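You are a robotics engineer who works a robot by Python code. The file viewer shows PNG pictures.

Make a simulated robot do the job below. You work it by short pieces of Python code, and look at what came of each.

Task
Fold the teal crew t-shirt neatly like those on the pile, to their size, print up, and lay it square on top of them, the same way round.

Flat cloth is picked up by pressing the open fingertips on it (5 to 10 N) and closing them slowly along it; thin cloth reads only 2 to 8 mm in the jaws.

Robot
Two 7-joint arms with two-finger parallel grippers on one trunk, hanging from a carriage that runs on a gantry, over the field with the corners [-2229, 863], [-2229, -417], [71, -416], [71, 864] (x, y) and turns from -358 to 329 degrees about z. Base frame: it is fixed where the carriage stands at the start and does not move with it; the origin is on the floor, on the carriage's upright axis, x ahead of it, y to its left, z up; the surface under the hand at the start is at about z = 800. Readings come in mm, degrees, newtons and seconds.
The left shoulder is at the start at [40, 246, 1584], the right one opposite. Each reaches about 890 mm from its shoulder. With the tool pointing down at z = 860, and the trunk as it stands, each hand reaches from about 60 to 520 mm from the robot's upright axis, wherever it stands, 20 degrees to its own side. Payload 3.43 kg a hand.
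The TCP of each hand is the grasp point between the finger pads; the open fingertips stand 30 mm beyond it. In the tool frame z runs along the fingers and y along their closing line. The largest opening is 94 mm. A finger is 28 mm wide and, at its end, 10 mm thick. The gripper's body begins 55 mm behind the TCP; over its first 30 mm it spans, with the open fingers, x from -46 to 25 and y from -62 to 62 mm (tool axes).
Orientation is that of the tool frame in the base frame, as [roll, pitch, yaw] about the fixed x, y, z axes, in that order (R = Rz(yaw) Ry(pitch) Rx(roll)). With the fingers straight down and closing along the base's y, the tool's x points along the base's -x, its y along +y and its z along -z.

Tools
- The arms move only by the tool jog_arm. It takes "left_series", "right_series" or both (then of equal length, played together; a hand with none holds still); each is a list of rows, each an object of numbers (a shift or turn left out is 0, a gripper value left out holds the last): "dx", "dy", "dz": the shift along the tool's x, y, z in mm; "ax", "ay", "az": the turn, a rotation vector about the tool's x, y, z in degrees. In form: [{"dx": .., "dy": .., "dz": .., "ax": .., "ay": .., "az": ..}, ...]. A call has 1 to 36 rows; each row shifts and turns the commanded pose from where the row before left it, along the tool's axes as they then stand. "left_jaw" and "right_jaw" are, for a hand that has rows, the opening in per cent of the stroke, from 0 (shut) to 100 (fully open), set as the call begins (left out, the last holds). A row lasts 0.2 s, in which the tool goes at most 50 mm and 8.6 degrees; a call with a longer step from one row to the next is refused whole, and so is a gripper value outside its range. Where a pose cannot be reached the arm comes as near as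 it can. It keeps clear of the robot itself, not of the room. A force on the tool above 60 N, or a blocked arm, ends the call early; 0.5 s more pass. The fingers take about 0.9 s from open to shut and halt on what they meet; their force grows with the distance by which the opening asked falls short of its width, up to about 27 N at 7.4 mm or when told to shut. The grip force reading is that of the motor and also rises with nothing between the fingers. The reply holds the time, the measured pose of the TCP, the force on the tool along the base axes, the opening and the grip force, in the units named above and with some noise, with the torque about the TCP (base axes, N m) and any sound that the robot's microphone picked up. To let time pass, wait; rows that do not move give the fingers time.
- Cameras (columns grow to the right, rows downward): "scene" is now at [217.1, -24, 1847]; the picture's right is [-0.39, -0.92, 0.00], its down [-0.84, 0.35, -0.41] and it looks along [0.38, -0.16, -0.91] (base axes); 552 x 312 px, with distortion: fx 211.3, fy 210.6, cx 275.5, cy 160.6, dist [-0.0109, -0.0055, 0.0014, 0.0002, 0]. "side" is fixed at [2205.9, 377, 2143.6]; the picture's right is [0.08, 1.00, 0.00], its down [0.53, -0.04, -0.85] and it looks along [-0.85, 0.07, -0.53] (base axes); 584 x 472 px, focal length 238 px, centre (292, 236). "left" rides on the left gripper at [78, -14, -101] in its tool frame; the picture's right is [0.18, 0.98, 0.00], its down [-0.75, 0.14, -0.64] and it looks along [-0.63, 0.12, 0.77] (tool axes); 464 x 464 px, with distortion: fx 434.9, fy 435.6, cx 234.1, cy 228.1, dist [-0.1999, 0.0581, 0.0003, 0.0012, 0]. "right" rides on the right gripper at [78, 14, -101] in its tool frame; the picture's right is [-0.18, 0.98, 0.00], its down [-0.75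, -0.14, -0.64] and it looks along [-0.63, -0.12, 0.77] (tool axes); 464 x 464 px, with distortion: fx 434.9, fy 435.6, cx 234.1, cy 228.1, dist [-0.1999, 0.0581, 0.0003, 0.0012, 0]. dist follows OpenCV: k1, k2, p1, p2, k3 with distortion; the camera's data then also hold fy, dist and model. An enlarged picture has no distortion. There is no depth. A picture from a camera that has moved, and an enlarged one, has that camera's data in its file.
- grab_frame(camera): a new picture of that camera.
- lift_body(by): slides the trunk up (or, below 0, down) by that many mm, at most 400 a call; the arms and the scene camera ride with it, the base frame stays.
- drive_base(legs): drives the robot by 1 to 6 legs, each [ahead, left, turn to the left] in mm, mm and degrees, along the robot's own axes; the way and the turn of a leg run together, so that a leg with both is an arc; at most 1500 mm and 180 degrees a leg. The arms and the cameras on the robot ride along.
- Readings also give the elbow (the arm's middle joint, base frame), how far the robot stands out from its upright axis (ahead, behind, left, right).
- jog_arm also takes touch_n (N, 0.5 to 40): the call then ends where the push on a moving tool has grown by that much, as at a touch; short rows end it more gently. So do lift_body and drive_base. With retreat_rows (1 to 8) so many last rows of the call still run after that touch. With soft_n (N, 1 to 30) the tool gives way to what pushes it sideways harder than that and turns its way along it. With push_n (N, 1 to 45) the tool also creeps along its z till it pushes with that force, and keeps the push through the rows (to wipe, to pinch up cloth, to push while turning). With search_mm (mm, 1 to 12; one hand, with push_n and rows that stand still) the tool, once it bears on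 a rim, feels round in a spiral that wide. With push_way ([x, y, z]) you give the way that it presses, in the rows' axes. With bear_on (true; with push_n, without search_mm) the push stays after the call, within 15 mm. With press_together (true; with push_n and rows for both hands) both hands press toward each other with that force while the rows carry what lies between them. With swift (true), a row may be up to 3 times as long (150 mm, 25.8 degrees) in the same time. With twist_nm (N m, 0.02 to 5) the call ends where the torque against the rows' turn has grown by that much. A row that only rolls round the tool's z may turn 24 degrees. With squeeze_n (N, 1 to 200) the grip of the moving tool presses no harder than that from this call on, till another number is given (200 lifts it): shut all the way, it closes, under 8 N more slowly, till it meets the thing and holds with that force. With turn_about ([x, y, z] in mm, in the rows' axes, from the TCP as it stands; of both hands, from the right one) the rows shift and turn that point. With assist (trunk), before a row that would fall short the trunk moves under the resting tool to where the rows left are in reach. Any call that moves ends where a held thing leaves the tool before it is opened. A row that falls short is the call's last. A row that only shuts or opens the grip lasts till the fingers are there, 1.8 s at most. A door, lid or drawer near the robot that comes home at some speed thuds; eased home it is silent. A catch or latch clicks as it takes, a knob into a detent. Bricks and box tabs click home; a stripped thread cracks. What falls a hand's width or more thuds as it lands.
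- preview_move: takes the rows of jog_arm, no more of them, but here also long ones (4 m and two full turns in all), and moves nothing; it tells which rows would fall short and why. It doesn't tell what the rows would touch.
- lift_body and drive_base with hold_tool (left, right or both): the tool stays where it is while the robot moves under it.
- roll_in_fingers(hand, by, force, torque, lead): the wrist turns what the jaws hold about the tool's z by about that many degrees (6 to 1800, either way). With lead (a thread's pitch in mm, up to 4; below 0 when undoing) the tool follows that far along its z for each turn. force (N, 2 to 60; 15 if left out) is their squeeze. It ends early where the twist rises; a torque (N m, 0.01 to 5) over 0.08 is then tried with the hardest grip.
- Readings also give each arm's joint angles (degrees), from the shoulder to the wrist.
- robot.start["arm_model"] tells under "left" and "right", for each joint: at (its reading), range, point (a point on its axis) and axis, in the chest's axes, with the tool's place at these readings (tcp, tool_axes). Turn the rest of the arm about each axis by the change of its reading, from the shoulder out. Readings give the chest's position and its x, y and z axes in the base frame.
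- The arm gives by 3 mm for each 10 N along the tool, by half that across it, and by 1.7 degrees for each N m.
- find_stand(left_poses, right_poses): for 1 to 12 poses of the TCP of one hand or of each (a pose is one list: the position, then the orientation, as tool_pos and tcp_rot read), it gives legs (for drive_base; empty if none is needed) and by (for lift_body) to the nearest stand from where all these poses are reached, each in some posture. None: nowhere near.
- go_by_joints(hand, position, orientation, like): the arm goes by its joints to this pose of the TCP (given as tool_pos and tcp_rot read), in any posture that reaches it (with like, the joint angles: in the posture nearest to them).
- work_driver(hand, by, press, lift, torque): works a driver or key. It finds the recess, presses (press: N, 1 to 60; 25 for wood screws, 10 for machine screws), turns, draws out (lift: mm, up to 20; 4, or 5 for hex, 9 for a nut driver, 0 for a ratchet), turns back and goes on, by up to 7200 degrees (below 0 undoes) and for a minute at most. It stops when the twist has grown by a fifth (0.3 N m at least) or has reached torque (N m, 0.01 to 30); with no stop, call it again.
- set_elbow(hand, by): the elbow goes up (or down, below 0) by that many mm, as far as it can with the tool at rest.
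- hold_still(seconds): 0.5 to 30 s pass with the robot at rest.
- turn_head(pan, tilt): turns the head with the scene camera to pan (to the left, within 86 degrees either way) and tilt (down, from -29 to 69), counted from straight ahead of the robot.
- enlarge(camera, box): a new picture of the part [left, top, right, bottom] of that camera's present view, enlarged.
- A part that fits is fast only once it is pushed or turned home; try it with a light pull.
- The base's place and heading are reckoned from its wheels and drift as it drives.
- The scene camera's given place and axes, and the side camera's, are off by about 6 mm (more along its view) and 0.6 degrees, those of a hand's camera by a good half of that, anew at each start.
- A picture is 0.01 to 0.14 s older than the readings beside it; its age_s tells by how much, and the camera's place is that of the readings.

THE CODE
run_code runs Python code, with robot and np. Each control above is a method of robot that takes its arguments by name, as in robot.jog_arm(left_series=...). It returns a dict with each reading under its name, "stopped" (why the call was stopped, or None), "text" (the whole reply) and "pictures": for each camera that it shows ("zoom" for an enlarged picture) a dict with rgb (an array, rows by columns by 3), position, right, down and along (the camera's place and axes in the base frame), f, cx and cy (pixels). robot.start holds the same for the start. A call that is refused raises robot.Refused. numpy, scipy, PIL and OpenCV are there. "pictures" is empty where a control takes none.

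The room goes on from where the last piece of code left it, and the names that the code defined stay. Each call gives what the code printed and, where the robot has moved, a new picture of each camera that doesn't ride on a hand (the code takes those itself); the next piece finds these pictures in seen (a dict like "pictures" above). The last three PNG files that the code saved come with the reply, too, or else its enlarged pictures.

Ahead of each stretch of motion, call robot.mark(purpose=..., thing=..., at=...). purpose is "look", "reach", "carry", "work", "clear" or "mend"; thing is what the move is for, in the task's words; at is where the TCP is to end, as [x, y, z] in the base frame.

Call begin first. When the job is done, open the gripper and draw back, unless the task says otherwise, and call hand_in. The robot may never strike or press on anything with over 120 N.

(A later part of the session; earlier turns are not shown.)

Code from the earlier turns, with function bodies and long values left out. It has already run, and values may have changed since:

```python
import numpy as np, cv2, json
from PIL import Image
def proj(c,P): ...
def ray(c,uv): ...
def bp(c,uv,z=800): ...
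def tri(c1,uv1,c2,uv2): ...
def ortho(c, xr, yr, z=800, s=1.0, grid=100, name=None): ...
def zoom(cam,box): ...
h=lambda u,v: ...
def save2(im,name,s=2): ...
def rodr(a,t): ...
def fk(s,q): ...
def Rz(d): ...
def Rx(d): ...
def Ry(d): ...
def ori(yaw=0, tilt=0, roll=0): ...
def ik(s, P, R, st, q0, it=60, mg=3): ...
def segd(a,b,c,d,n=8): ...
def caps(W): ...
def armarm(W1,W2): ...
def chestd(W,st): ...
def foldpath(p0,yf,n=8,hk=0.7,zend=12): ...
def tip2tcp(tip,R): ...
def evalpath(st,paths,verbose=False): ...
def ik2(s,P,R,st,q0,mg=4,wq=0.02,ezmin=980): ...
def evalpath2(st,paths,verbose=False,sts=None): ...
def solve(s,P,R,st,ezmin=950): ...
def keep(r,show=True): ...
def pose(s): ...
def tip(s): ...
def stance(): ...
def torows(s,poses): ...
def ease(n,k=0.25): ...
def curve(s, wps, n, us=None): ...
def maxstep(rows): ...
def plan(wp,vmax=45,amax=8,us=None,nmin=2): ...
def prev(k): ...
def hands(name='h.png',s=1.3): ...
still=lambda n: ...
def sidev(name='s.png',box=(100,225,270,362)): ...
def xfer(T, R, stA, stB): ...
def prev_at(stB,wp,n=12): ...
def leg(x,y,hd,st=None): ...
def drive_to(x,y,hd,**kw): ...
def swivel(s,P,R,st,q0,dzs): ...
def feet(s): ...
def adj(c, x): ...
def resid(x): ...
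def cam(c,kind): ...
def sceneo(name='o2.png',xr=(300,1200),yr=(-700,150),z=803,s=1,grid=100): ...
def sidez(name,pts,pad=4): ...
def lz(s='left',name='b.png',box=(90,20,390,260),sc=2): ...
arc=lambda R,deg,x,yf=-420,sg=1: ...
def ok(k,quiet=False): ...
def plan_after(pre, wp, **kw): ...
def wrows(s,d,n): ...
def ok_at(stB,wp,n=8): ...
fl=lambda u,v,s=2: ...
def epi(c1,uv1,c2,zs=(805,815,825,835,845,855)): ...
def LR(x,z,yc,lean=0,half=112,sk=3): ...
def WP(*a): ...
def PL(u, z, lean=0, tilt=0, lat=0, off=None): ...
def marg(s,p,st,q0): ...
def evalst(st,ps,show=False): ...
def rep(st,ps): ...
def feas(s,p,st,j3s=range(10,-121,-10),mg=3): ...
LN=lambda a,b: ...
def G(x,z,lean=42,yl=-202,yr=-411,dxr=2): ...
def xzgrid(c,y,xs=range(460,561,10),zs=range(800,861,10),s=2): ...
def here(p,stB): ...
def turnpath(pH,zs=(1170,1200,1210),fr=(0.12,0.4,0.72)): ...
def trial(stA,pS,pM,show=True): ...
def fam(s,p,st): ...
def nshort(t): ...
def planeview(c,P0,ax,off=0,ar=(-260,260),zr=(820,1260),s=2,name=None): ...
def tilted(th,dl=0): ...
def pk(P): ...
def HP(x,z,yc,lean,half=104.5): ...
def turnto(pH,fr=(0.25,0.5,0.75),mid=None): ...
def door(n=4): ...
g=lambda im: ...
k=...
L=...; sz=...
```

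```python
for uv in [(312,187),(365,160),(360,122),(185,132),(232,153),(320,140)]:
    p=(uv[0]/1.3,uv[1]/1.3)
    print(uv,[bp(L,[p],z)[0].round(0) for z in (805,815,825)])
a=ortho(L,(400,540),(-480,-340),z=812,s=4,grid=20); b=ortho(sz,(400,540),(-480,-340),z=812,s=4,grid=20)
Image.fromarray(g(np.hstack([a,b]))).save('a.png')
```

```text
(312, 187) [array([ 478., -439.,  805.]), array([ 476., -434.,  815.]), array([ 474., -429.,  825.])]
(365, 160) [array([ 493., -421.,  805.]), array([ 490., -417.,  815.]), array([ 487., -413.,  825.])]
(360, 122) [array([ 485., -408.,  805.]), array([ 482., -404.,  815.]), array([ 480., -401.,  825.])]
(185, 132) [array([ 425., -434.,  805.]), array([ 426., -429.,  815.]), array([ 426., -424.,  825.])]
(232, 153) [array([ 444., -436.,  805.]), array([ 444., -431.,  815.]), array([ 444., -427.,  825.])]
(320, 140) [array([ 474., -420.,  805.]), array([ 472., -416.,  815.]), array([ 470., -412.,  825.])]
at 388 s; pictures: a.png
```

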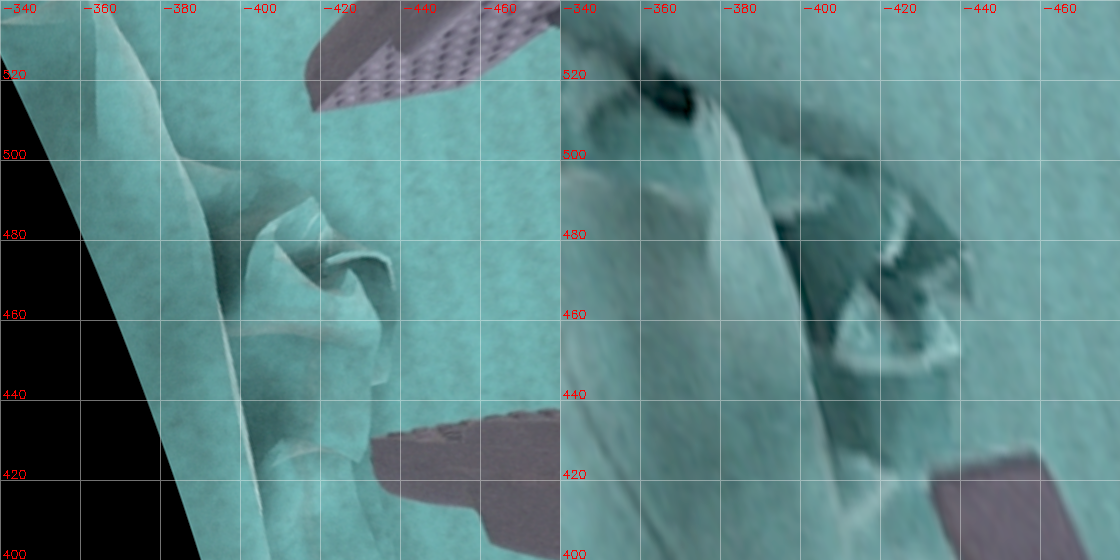

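```python
robot.mark(purpose='mend',thing='teal crew t-shirt (left sleeve)',at=[468,-422,837])
k=plan({'left':[([467,-421,835],ori(-80)),([468,-422,807],ori(-80))]},vmax=16)
if ok(k):
    keep(robot.jog_arm(**k))
    keep(robot.jog_arm(left_series=still(6),left_jaw=0,squeeze_n=20))
    L,R=hands('h.png',1.3)
```

```text
rows 5 every row is in reach
stopped: None t 389.3 base [41.7, -412.1, -10.0] chest [42.8, -412.3, 1457.7]
  left tip [ 467.8 -422.5  806.9] rot [-179.9, 0.3, 100.2] F [-0.6, -0.8, -0.3] w 56.8 g 0.1 q [  60.    9. -112.   64.  -52.  -16.   76.] el [411.0, -199.0, 1275.0]
  right tip [ 524.4 -622.7  917.5] rot [179.9, 0.4, -67.9] F [0.4, -0.3, -0.8] w 3.7 g 26.8 q [  75.   17. -113.   70.  -60.   -4.   23.] el [342.0, -785.0, 1361.0]
stopped: None t 393.4 base [41.7, -412.1, -10.0] chest [42.7, -412.2, 1457.7]
  left tip [ 468.  -422.4  807.3] rot [-179.8, 0.3, 100.2] F [-1.0, -0.2, -0.2] w 5.4 g 16.6 q [  60.    9. -112.   64.  -52.  -16.   76.] el [411.0, -199.0, 1276.0]
  right tip [ 524.4 -622.6  917.4] rot [179.9, 0.4, -67.9] F [0.4, -0.2, -0.8] w 3.7 g 27.3 q [  75.   17. -113.   70.  -60.   -4.   23.] el [341.0, -785.0, 1361.0]
at 393 s; pictures: scene, side, h.png
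```

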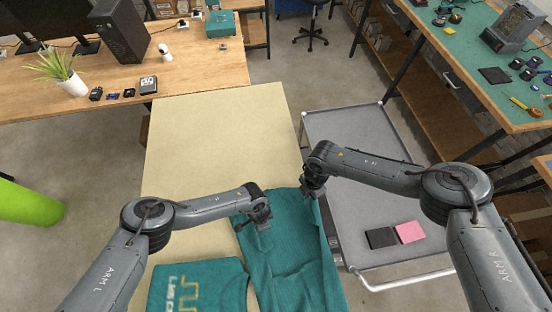

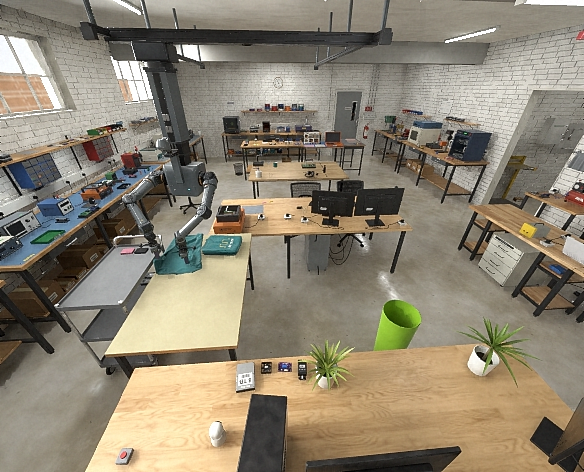

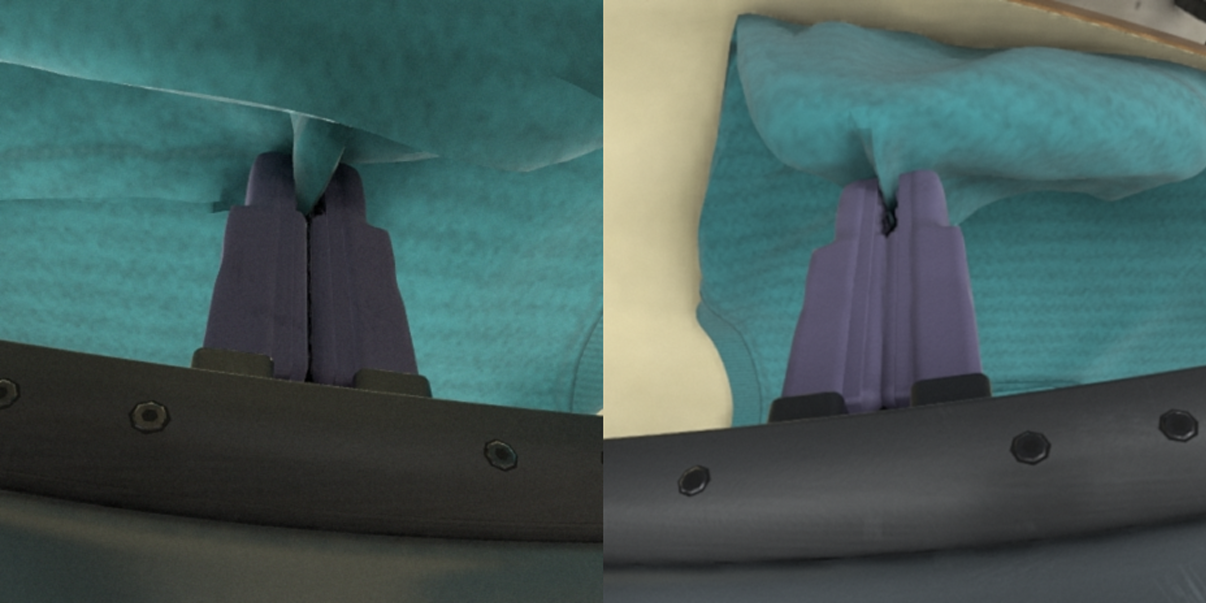

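```python
robot.mark(purpose='mend',thing='teal crew t-shirt (left sleeve)',at=[466,-500,860])
k=plan({'left':[([468,-440,828],ori(-80)),([467,-472,834],ori(-83)),([466,-500,828],ori(-86))]},vmax=12)
if ok(k):
    keep(robot.jog_arm(**k))
    L,R=hands('h.png',1.3)
    sz=sidez('s.png',[[300,-720,800],[700,-720,800],[700,-200,800],[300,-200,950]])
    ortho(sz,(250,700),(-720,-200),z=803,s=2,grid=50,name='o2.png')
```

```text
rows 10 every row is in reach
stopped: None t 395.8 base [41.7, -412.1, -10.0] chest [42.7, -412.2, 1457.7]
  left tip [ 465.4 -500.2  827.1] rot [179.9, -0.2, 93.9] F [-2.0, 1.0, -0.6] w 5.4 g 16.8 q [  60.   -3. -111.   54.  -57.  -14.   72.] el [399.0, -272.0, 1280.0]
  right tip [ 524.3 -622.6  917.4] rot [179.9, 0.4, -67.9] F [0.4, 0.0, -0.7] w 3.7 g 26.7 q [  75.   17. -113.   70.  -60.   -4.   23.] el [342.0, -785.0, 1361.0]
at 396 s; pictures: scene, side, h.png, s.png, o2.png
```

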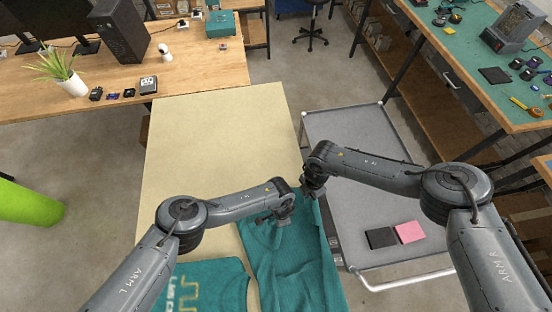

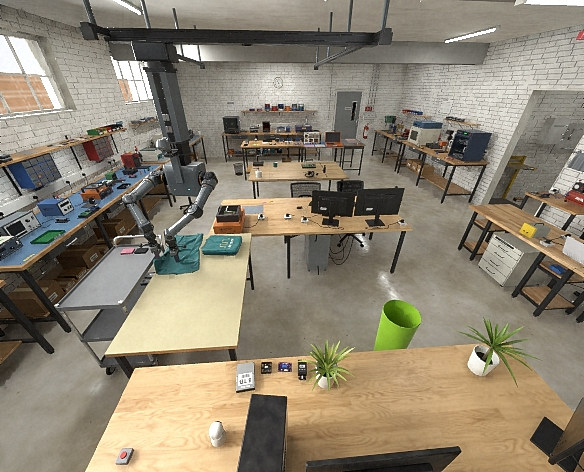

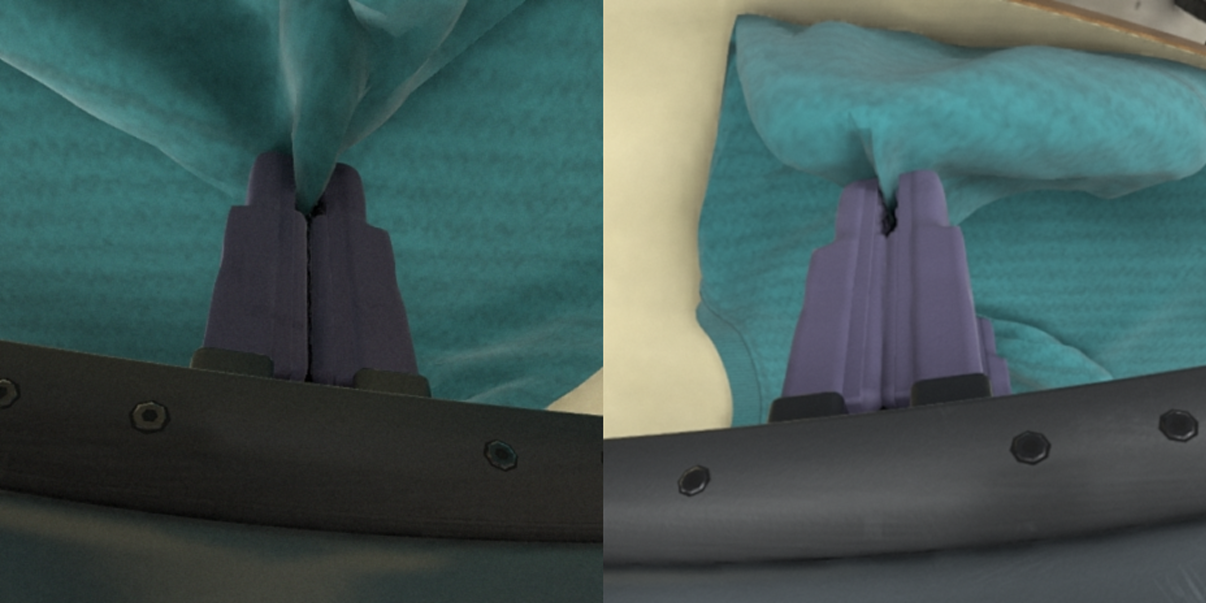

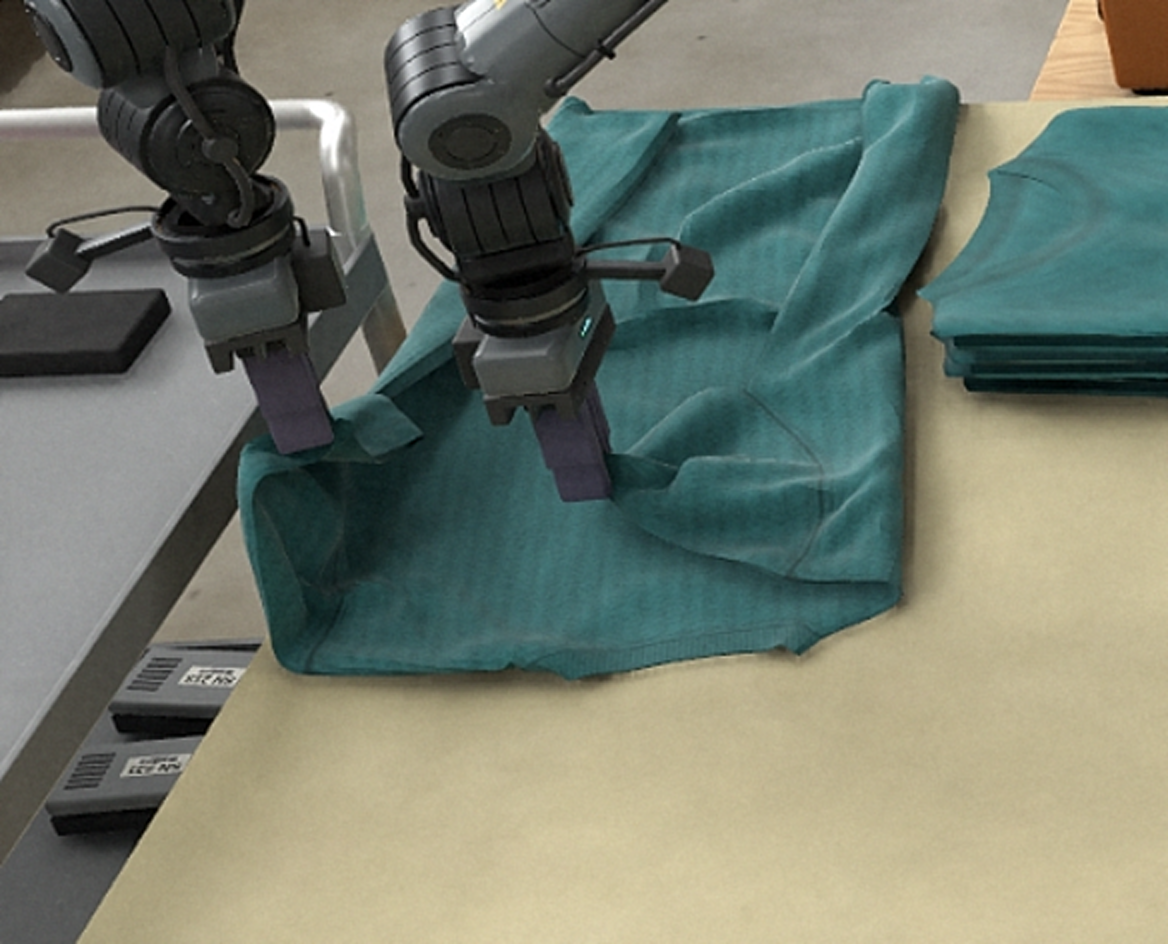

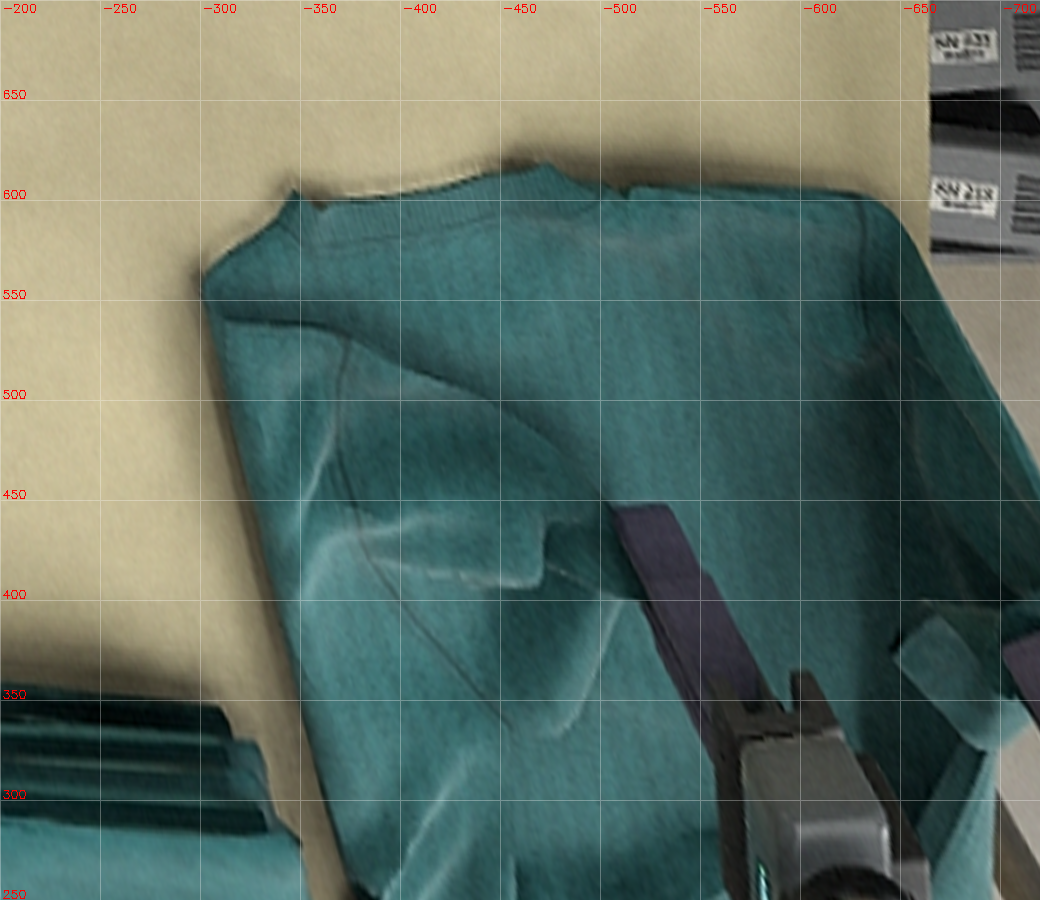

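```python
k=plan({'left':[([467,-494,818],ori(-84)),([469,-489,808],ori(-82))]},vmax=8)
if ok(k):
    keep(robot.jog_arm(**k))
    keep(robot.jog_arm(left_series=still(3),left_jaw=55,squeeze_n=200))
    robot.mark(purpose='clear',thing='teal crew t-shirt (left sleeve)',at=[400,-230,980])
    k=plan({'left':[([469,-485,850],ori(-82)),([455,-400,915],ori(-80)),([410,-235,950],ori(-80))]},vmax=40)
    if ok(k):
        keep(robot.jog_arm(**k))
        L,R=hands('h.png',1.3)
        sz=sidez('s.png',[[100,-720,800],[700,-720,800],[700,-200,800],[100,-200,950]])
        zz=sceneo('o2.png',xr=(150,700),yr=(-720,-200),z=803,s=1.8,grid=50)
```

```text
rows 4 every row is in reach
stopped: None t 397.5 base [41.7, -412.1, -10.0] chest [42.7, -412.2, 1457.7]
  left tip [ 468.6 -489.1  808.3] rot [-180.0, 0.2, 97.9] F [-0.1, -0.2, 0.6] w 5.4 g 17.2 q [  58.   -2. -111.   51.  -55.  -14.   73.] el [393.0, -267.0, 1269.0]
  right tip [ 524.4 -622.7  917.4] rot [179.9, 0.4, -67.9] F [0.3, -0.5, -0.2] w 3.7 g 27.2 q [  75.   17. -113.   70.  -60.   -4.   23.] el [341.0, -785.0, 1361.0]
stopped: None t 398.8 base [41.7, -412.1, -10.0] chest [42.7, -412.2, 1457.7]
  left tip [ 468.7 -488.9  808.1] rot [-180.0, 0.2, 97.9] F [-0.3, 0.2, 0.1] w 51.7 g 0.0 q [  58.   -2. -111.   51.  -55.  -13.   73.] el [393.0, -267.0, 1269.0]
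  right tip [ 524.4 -622.6  917.4] rot [179.9, 0.4, -67.9] F [0.2, -0.5, -0.1] w 3.7 g 26.8 q [  75.   17. -113.   70.  -60.   -4.   23.] el [341.0, -785.0, 1361.0]
rows 11 every row is in reach
stopped: None t 401.9 base [41.7, -412.1, -10.0] chest [42.8, -412.2, 1458.2]
  left tip [ 410.1 -235.6  950.9] rot [179.8, -0.2, 100.1] F [-0.5, -0.9, -1.7] w 51.7 g 0.1 q [  71.   50. -110.  116.  -63.  -25.   82.] el [387.0, 22.0, 1371.0]
  right tip [ 524.4 -622.8  917.3] rot [179.9, 0.4, -67.9] F [1.3, 0.9, 0.2] w 3.7 g 26.7 q [  75.   17. -113.   70.  -59.   -4.   23.] el [341.0, -785.0, 1361.0]
at 402 s; pictures: scene, side, h.png, s.png, o2.png
```

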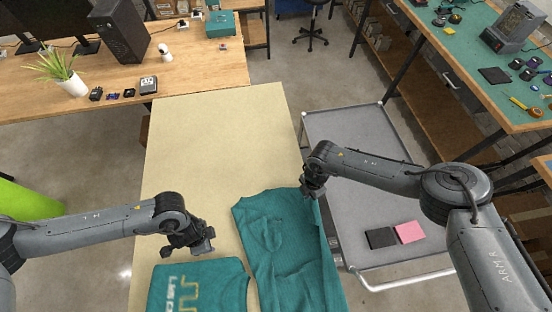

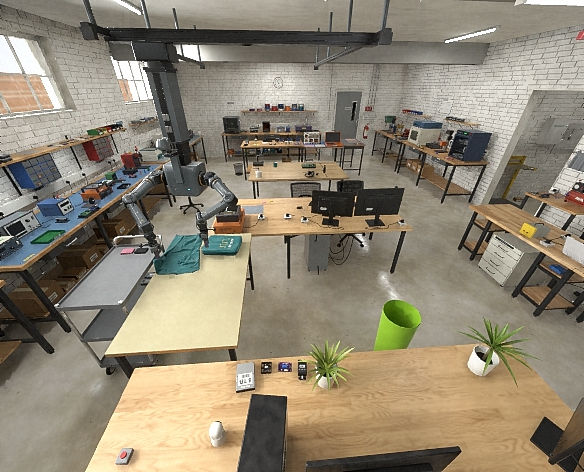

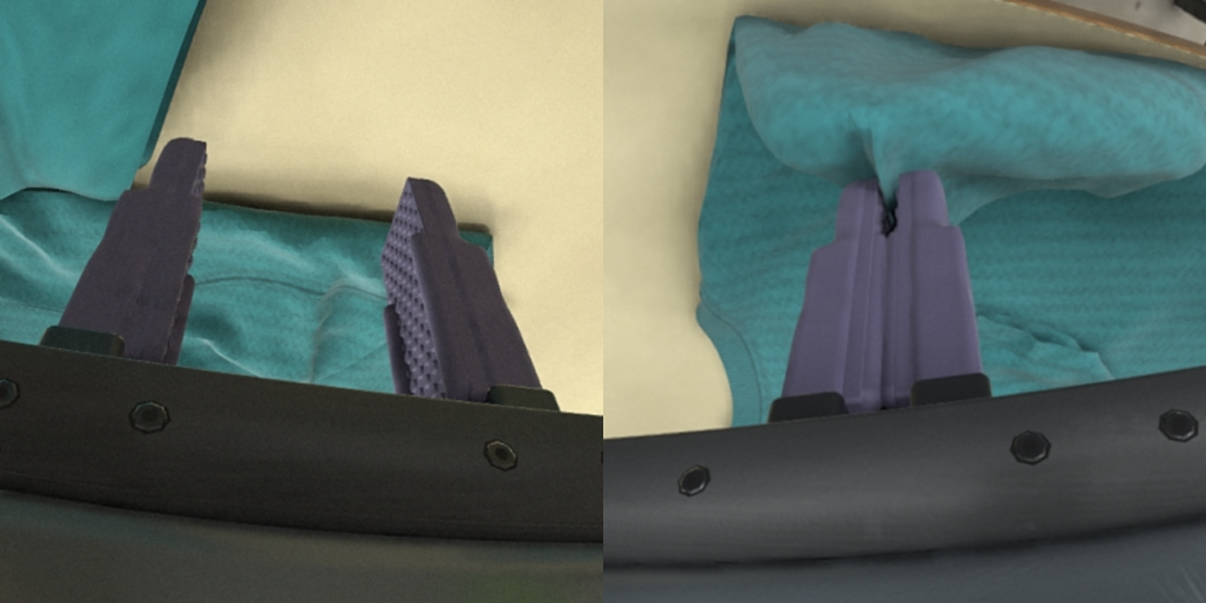

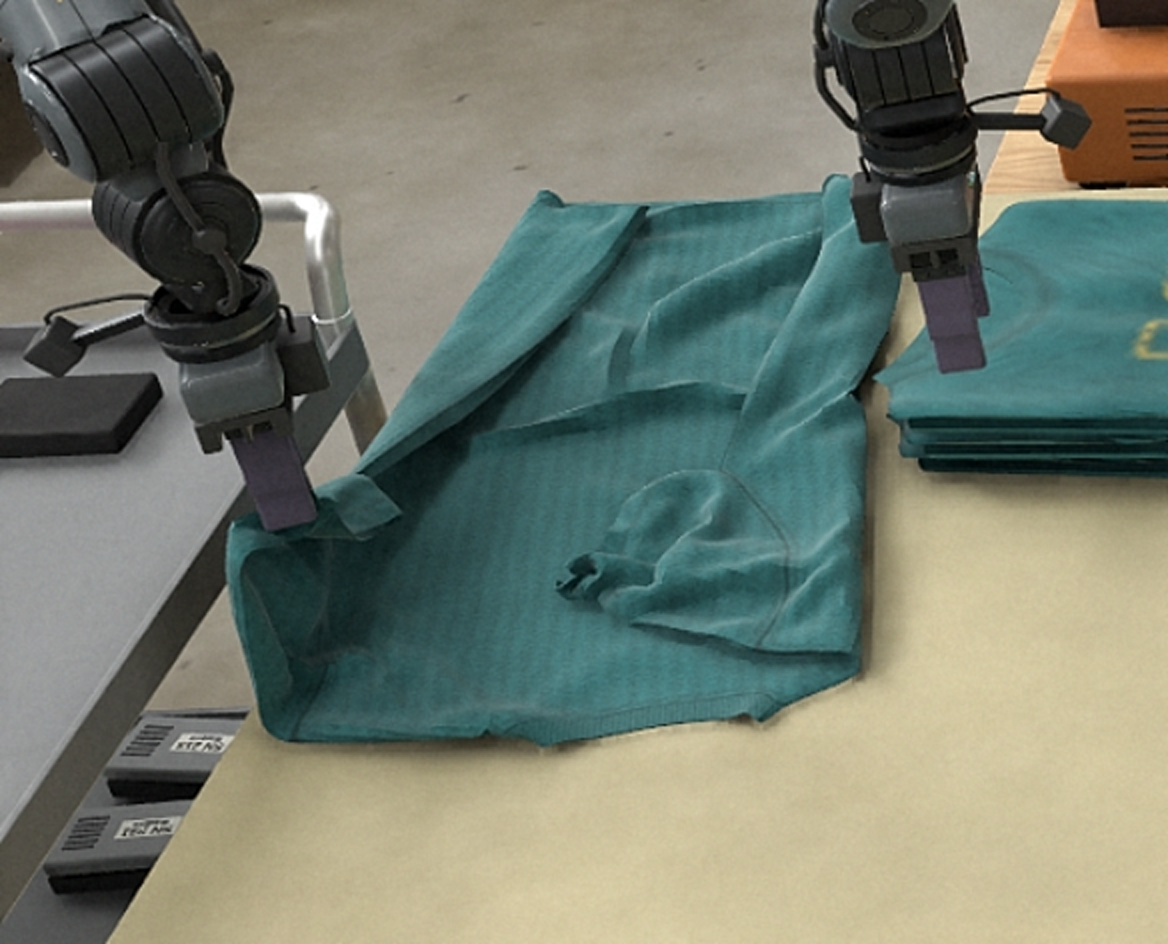

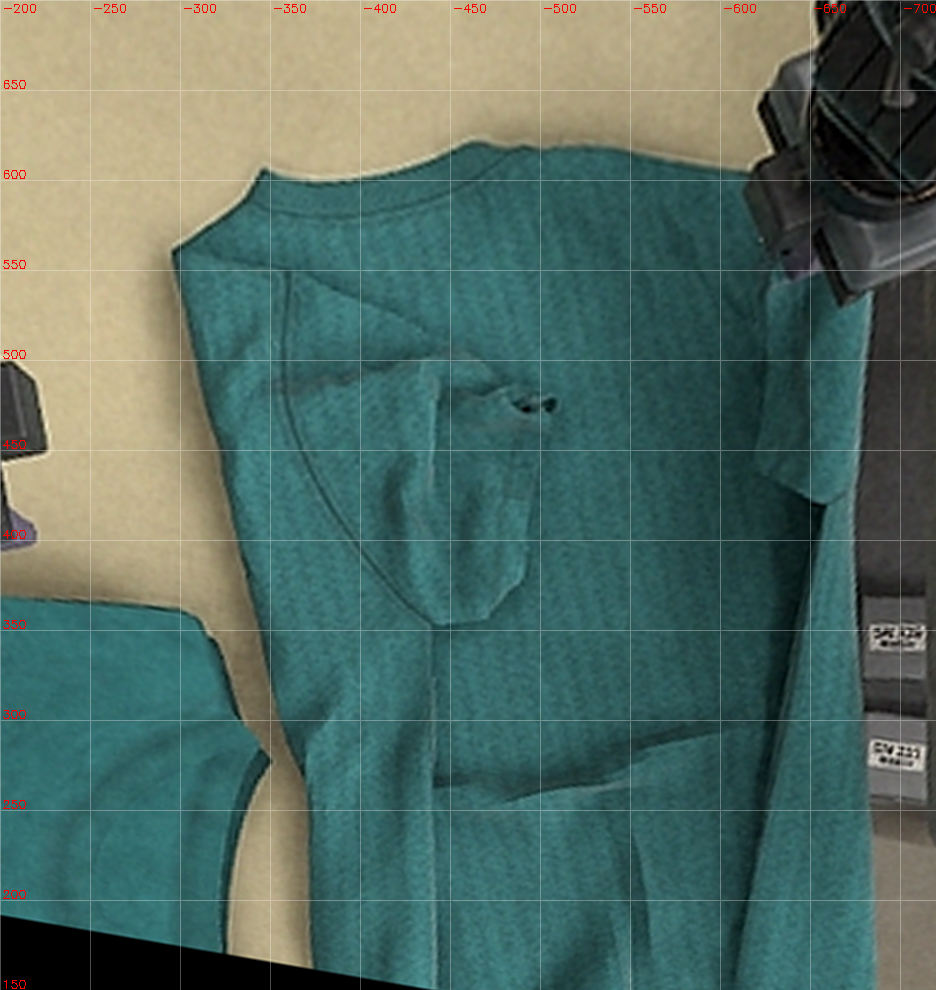

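```python
robot.mark(purpose='work',thing='teal crew t-shirt (right sleeve fold)',at=[450,-432,858])
k=plan({'right':[([507,-578,938],ori(116)),([478,-505,903],ori(124)),([451,-434,832],ori(131))]},vmax=16)
if ok(k):
    keep(robot.jog_arm(**k))
    sz=sidez('s.png',[[100,-720,800],[700,-720,800],[700,-200,800],[100,-200,950]])
    ortho(sz,(150,700),(-720,-200),z=806,s=1.8,grid=50,name='o1.png')
    zz=sceneo('o2.png',xr=(150,700),yr=(-720,-200),z=806,s=1.8,grid=50)
```

```text
rows 20 every row is in reach
stopped: None t 406.4 base [41.7, -412.1, -10.0] chest [42.8, -412.2, 1458.2]
  left tip [ 410.3 -235.4  951. ] rot [179.9, -0.3, 100.1] F [-0.2, -0.6, -0.6] w 51.7 g 0.0 q [  71.   50. -110.  116.  -63.  -25.   82.] el [387.0, 21.0, 1371.0]
  right tip [ 451.3 -433.5  831.4] rot [180.0, -0.3, -49.1] F [0.0, 0.6, 1.4] w 3.7 g 27.2 q [  62.   -8. -118.   56.  -56.  -10.   17.] el [335.0, -636.0, 1292.0]
at 406 s; pictures: scene, side, s.png, o1.png, o2.png
```

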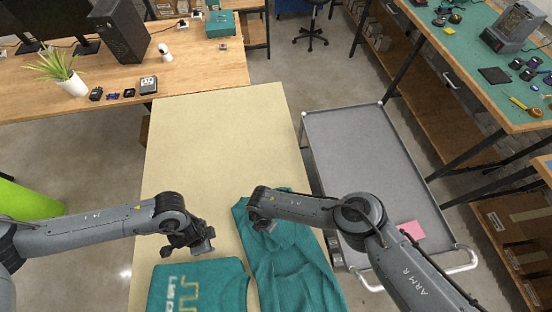

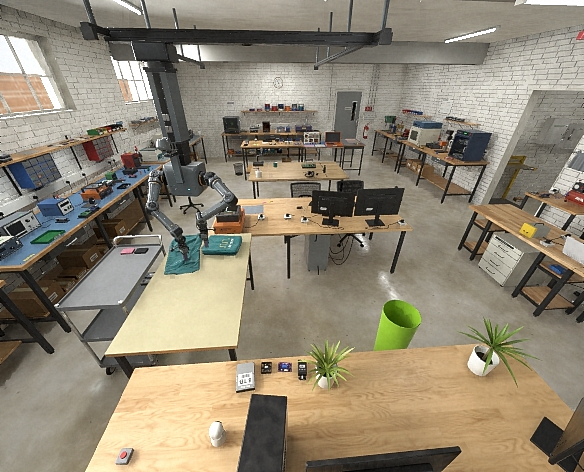

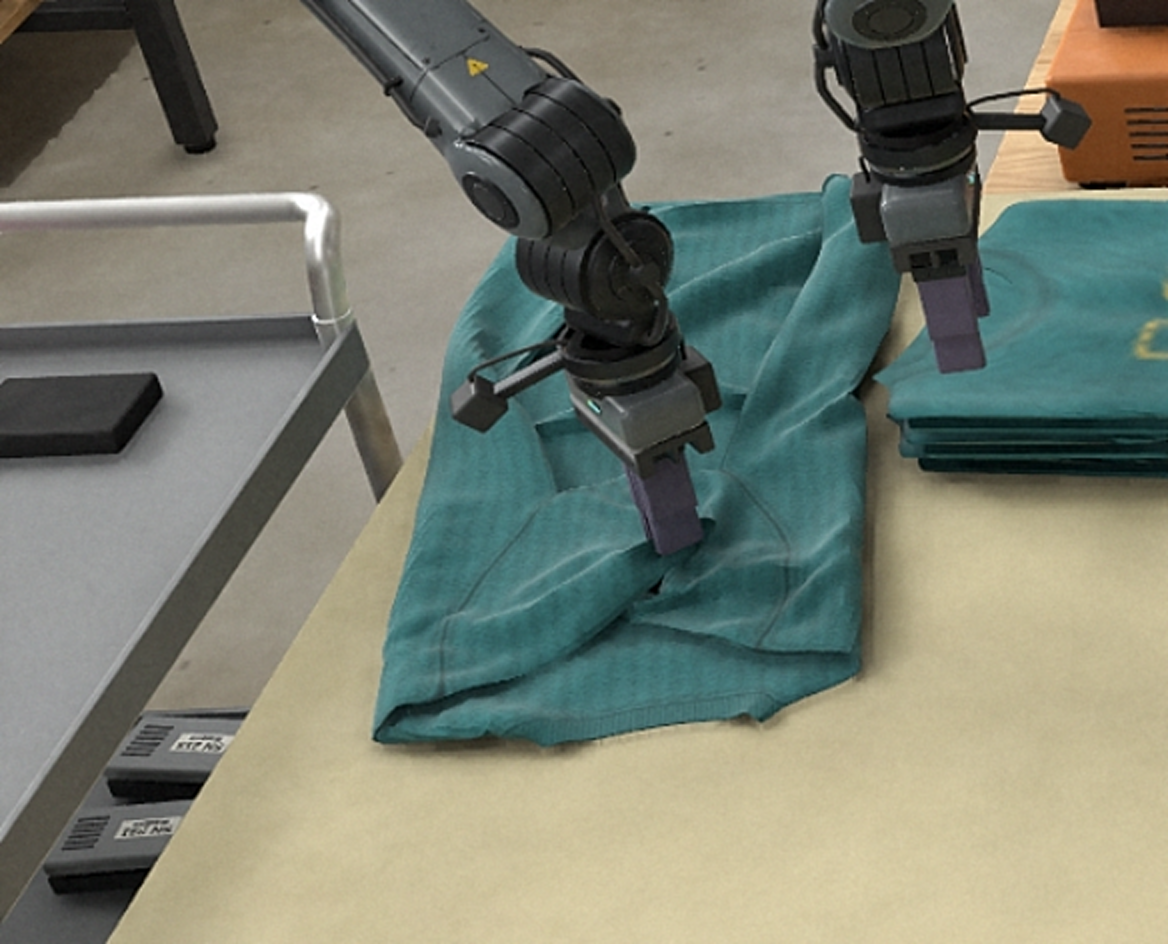

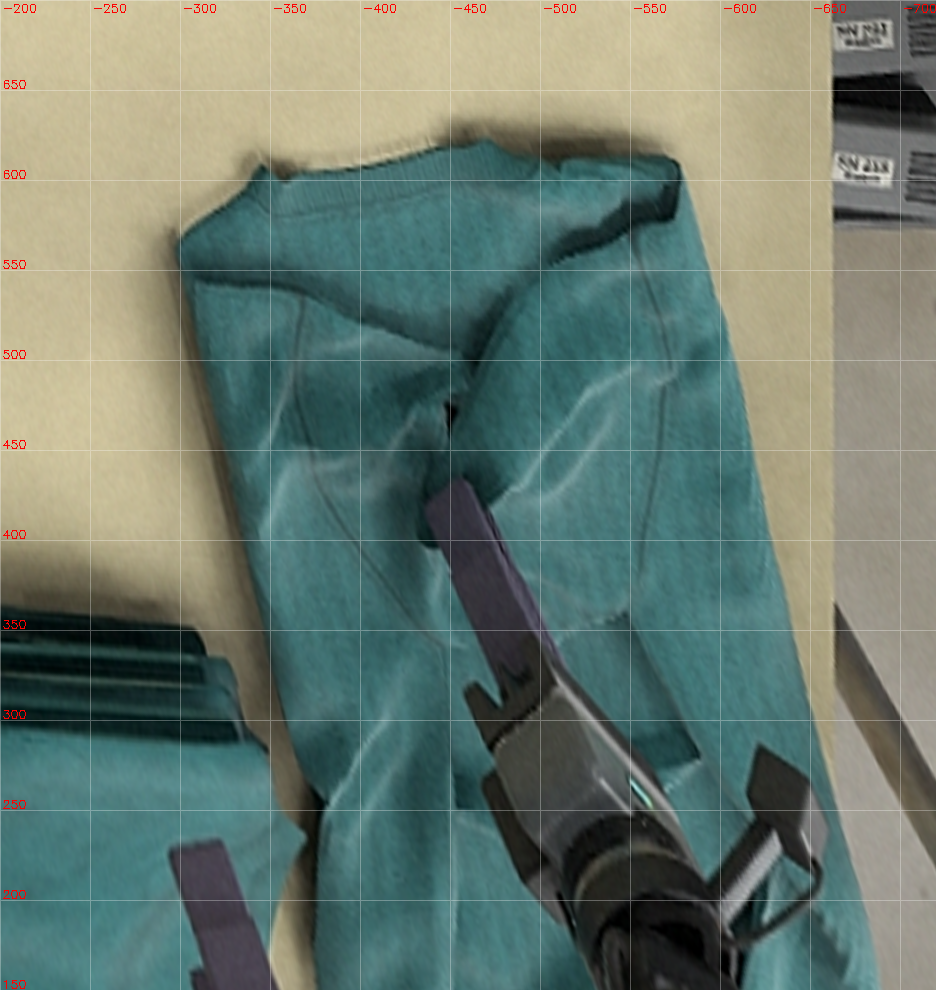

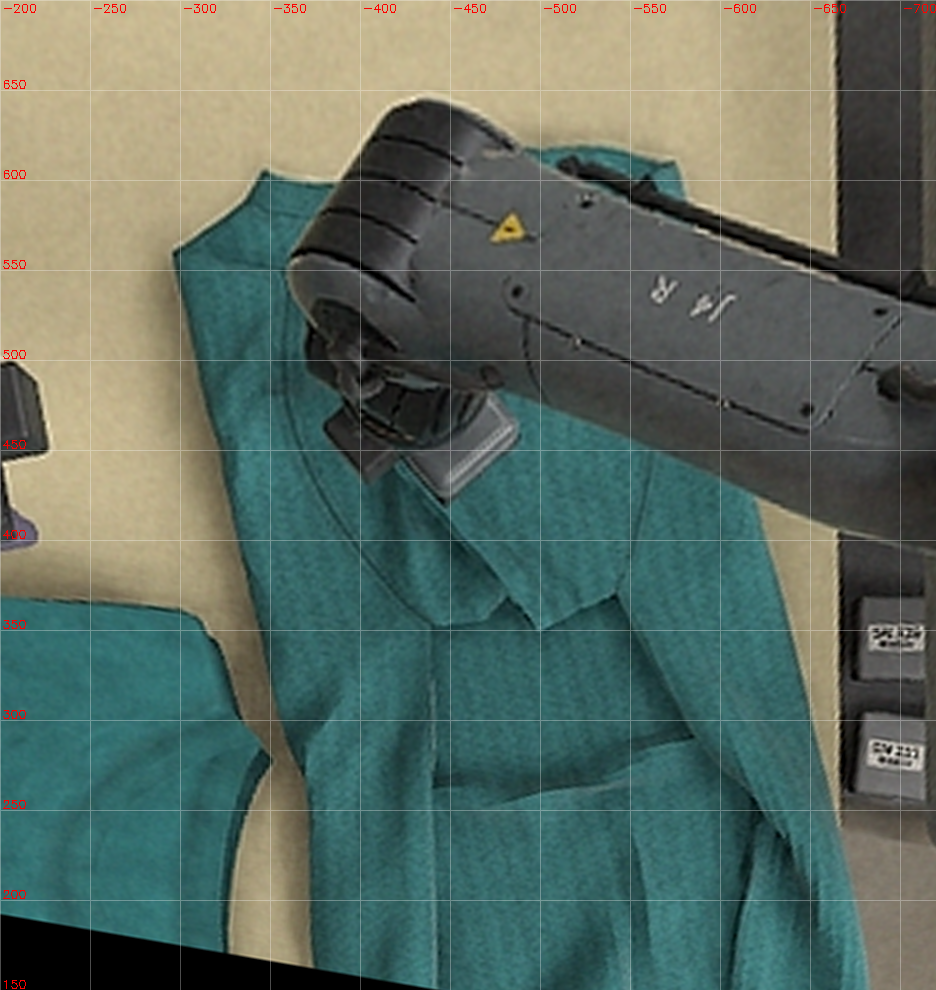

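```python
k=plan({'right':[([451,-424,824],ori(130)),([451,-418,815],ori(129))]},vmax=8)
if ok(k):
    keep(robot.jog_arm(**k))
    keep(robot.jog_arm(right_series=still(3),right_jaw=35,squeeze_n=200))
    robot.mark(purpose='clear',thing='teal crew t-shirt (right sleeve)',at=[440,-640,990])
    k=plan({'right':[([451,-420,855],ori(129)),([445,-500,930],ori(115)),([430,-640,965],ori(95))]},vmax=42)
    if ok(k):
        keep(robot.jog_arm(**k))
        sz=sidez('s.png',[[-60,-720,800],[700,-720,800],[700,-200,800],[-60,-200,850]])
        zz=sceneo('o2.png',xr=(100,700),yr=(-720,-200),z=806,s=1.7,grid=50)
        L,R=hands('h.png',1.3)
```

```text
rows 4 every row is in reach
stopped: None t 407.4 base [41.7, -412.1, -10.0] chest [42.7, -412.2, 1458.2]
  left tip [ 410.2 -235.3  951. ] rot [179.9, -0.3, 100.1] F [-0.6, -0.2, -1.2] w 51.7 g 0.0 q [  71.   50. -110.  116.  -63.  -25.   82.] el [387.0, 21.0, 1371.0]
  right tip [ 452.  -417.5  815.6] rot [180.0, 0.4, -51.1] F [0.3, -0.9, -0.4] w 3.7 g 26.9 q [  59.  -12. -119.   48.  -55.   -8.   16.] el [325.0, -611.0, 1279.0]
stopped: None t 409.0 base [41.7, -412.1, -10.0] chest [42.8, -412.2, 1458.2]
  left tip [ 410.3 -235.3  951. ] rot [179.9, -0.3, 100.1] F [-0.7, -0.3, -1.5] w 51.7 g 0.1 q [  71.   50. -110.  116.  -63.  -25.   82.] el [387.0, 21.0, 1371.0]
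  right tip [ 451.9 -417.6  815.7] rot [180.0, 0.4, -51.1] F [0.4, -0.5, -0.6] w 32.8 g 0.1 q [  59.  -12. -119.   48.  -55.   -8.   16.] el [325.0, -611.0, 1279.0]
rows 10 every row is in reach
stopped: None t 411.5 base [41.7, -412.1, -10.0] chest [42.8, -412.1, 1457.6]
  left tip [ 410.3 -235.1  951. ] rot [179.9, -0.3, 100.1] F [-0.8, -0.4, -0.7] w 51.7 g 0.0 q [  71.   50. -110.  116.  -64.  -25.   82.] el [387.0, 22.0, 1371.0]
  right tip [ 429.6 -640.   965.1] rot [-179.9, -0.3, -84.8] F [0.4, 0.7, -0.7] w 32.8 g 0.0 q [  74.   33. -104.   99.  -69.  -17.   50.] el [295.0, -867.0, 1366.0]
at 411 s; pictures: scene, side, s.png, o2.png, h.png
```

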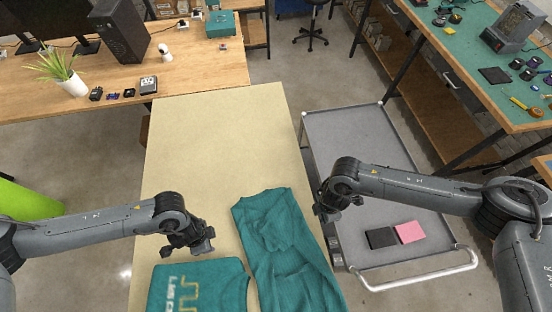

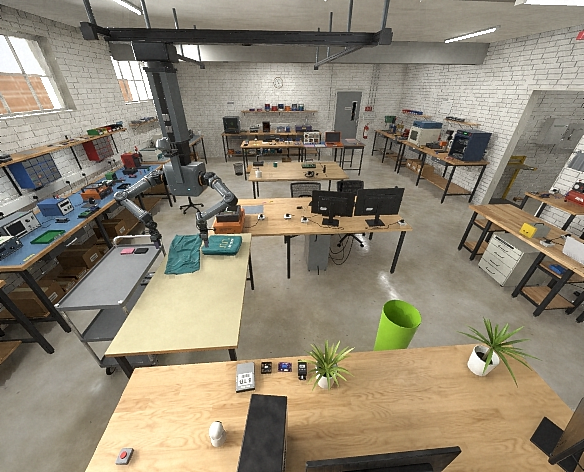

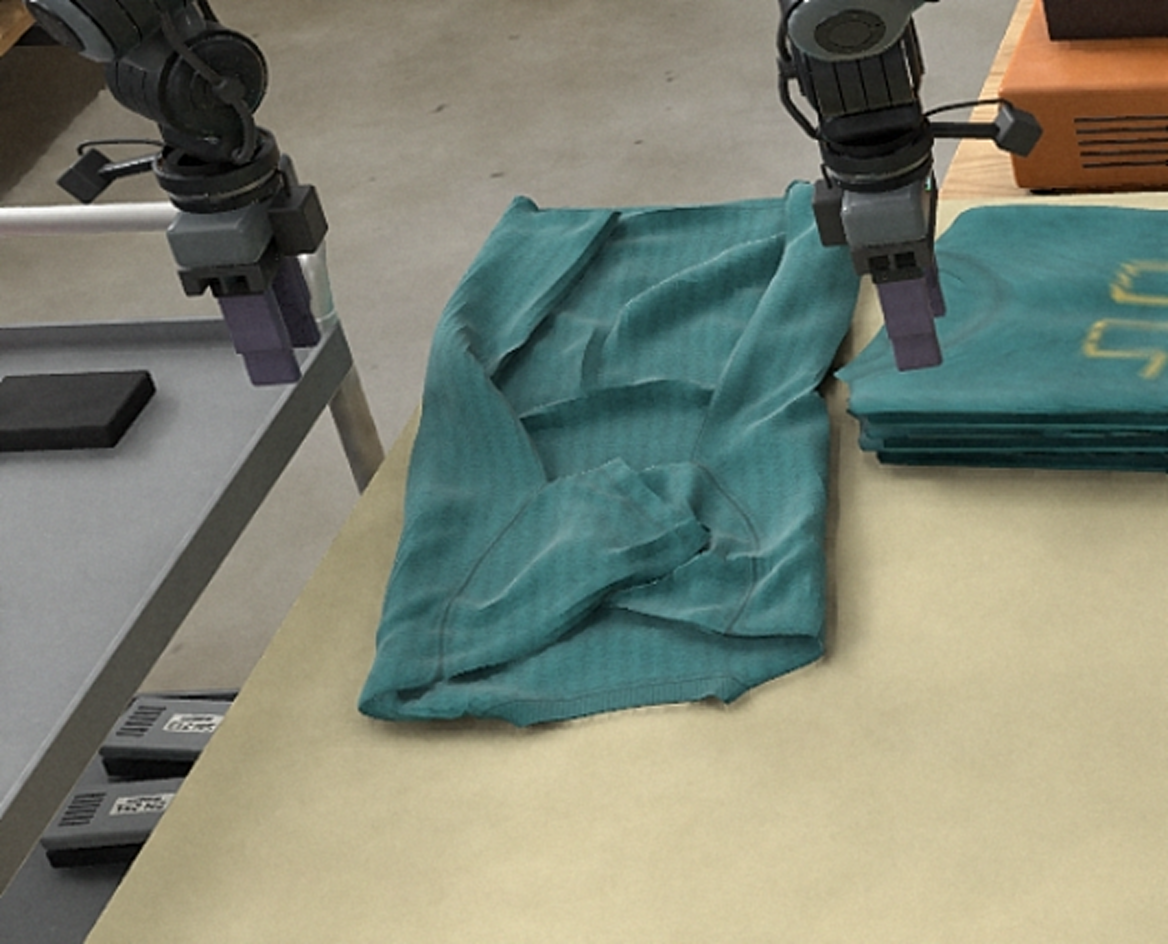

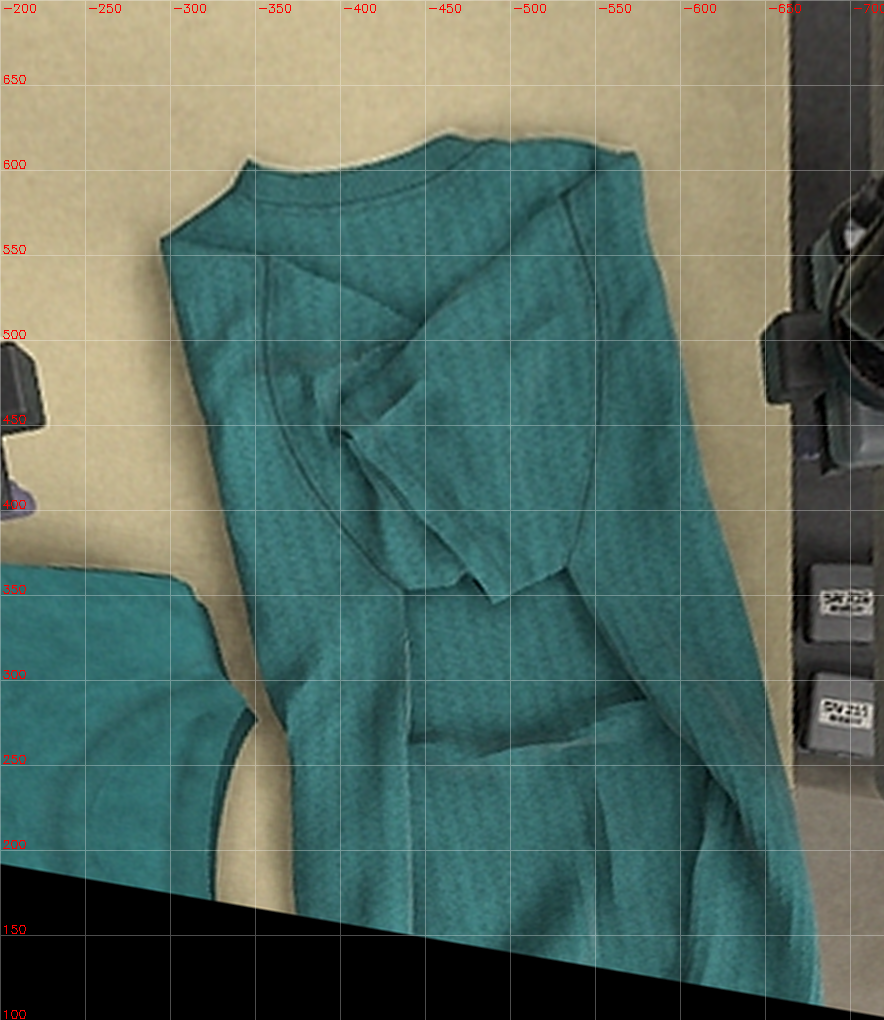

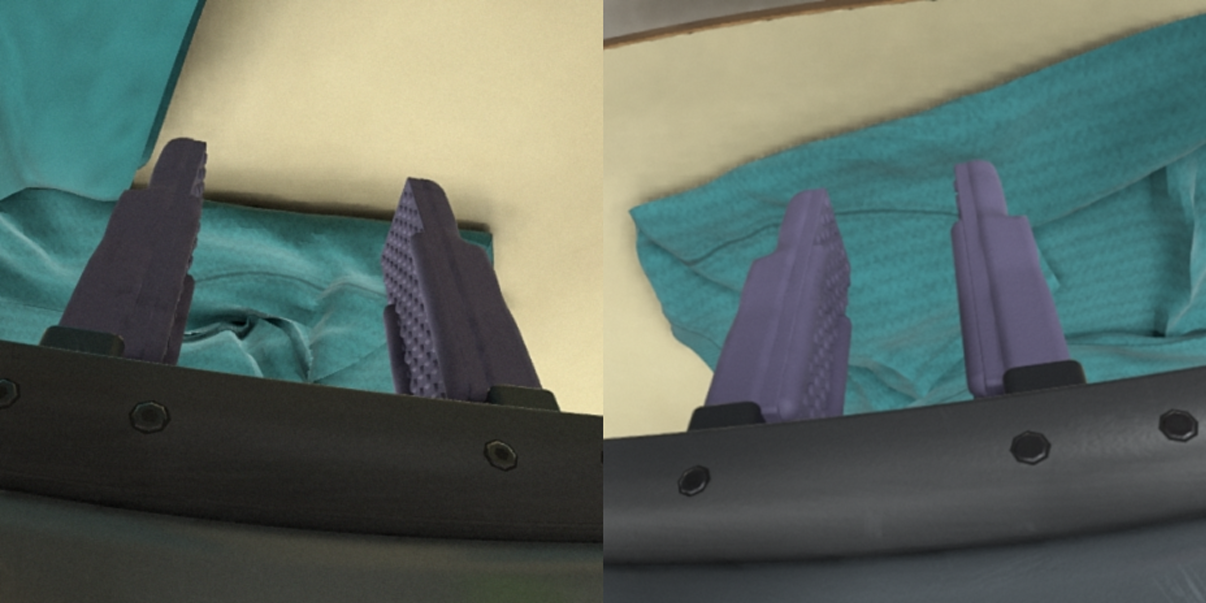

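```python
def HQ(c,z,hd,lean,half=113,tilt=0):
    # hands' line centred at c (x,y), square to heading hd; lean>0: fingers point ahead
    n=np.array([-np.sin(np.radians(hd)),np.cos(np.radians(hd)),0]); C=np.array([c[0],c[1],z],float)
    l=lean if isinstance(lean,dict) else {'left':lean,'right':lean}
    return {'left':(C+half*n,Rz(hd)@Ry(-l['left'])@ori(-90)),'right':(C-half*n,Rz(hd)@Ry(-l['right'])@ori(90))}
for stB in [(-420,-412,1457,-10),(-460,-412,1457,-10),(-420,-412,1457,0),(-420,-412,1400,-10)]:
  for lean in (30,50):
    print(stB,lean)
    ok_at(stB,WP(HQ((-60,-535),870,3,lean),HQ((-35,-535),803,3,lean),HQ((70,-525),915,6,20),HQ((170,-517),1015,9,10),HQ((260,-510),1105,12,5)),n=36)
```

```text
(-420, -412, 1457, -10) 30
rows 36 right hand would fall short: row 32, 33, 34, 35, 36 (row 32: joint 3 at its end (1 is at the shoulder); short by 4.0 mm and 0.0 degrees; another posture of the arm reaches the last pose; with assist the robot looks for a place fro
(-420, -412, 1457, -10) 50
rows 36 left hand would fall short: row 14 (row 14: joint 3, 5 at its end (1 is at the shoulder); short by 10.0 mm and 3.0 degrees; another posture of the arm reaches the last pose; with assist the robot looks for a place from which the r
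(-460, -412, 1457, -10) 30
rows 36 right hand would fall short: row 30, 31, 32, 33, 34, 35, 36 (row 30: joint 3 at its end (1 is at the shoulder); short by 22.0 mm and 1.0 degrees; no clear posture reaches the last pose from here; with assist the robot looks for a 
(-460, -412, 1457, -10) 50
rows 36 right hand would fall short: row 30, 31, 32, 33, 34, 35, 36 (row 30: joint 3 at its end (1 is at the shoulder); short by 12.0 mm and 1.0 degrees; no clear posture reaches the last pose from here; with assist the robot looks for a 
(-420, -412, 1457, 0) 30
rows 36 every row is in reach
(-420, -412, 1457, 0) 50
rows 36 every row is in reach
(-420, -412, 1400, -10) 30
rows 36 right hand would fall short: row 33, 34, 35, 36 (row 33: joint 3 at its end (1 is at the shoulder); short by 11.0 mm and 1.0 degrees; another posture of the arm reaches the last pose; with assist the robot looks for a place from w
(-420, -412, 1400, -10) 50
rows 36 left hand would fall short: row 13, 14 (row 13: joint 2, 3, 5 at its end (1 is at the shoulder); short by 4.0 mm and 2.0 degrees; another posture of the arm reaches the last pose; with assist the robot looks for a place from which
at 411 s; pictures: scene, side
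```

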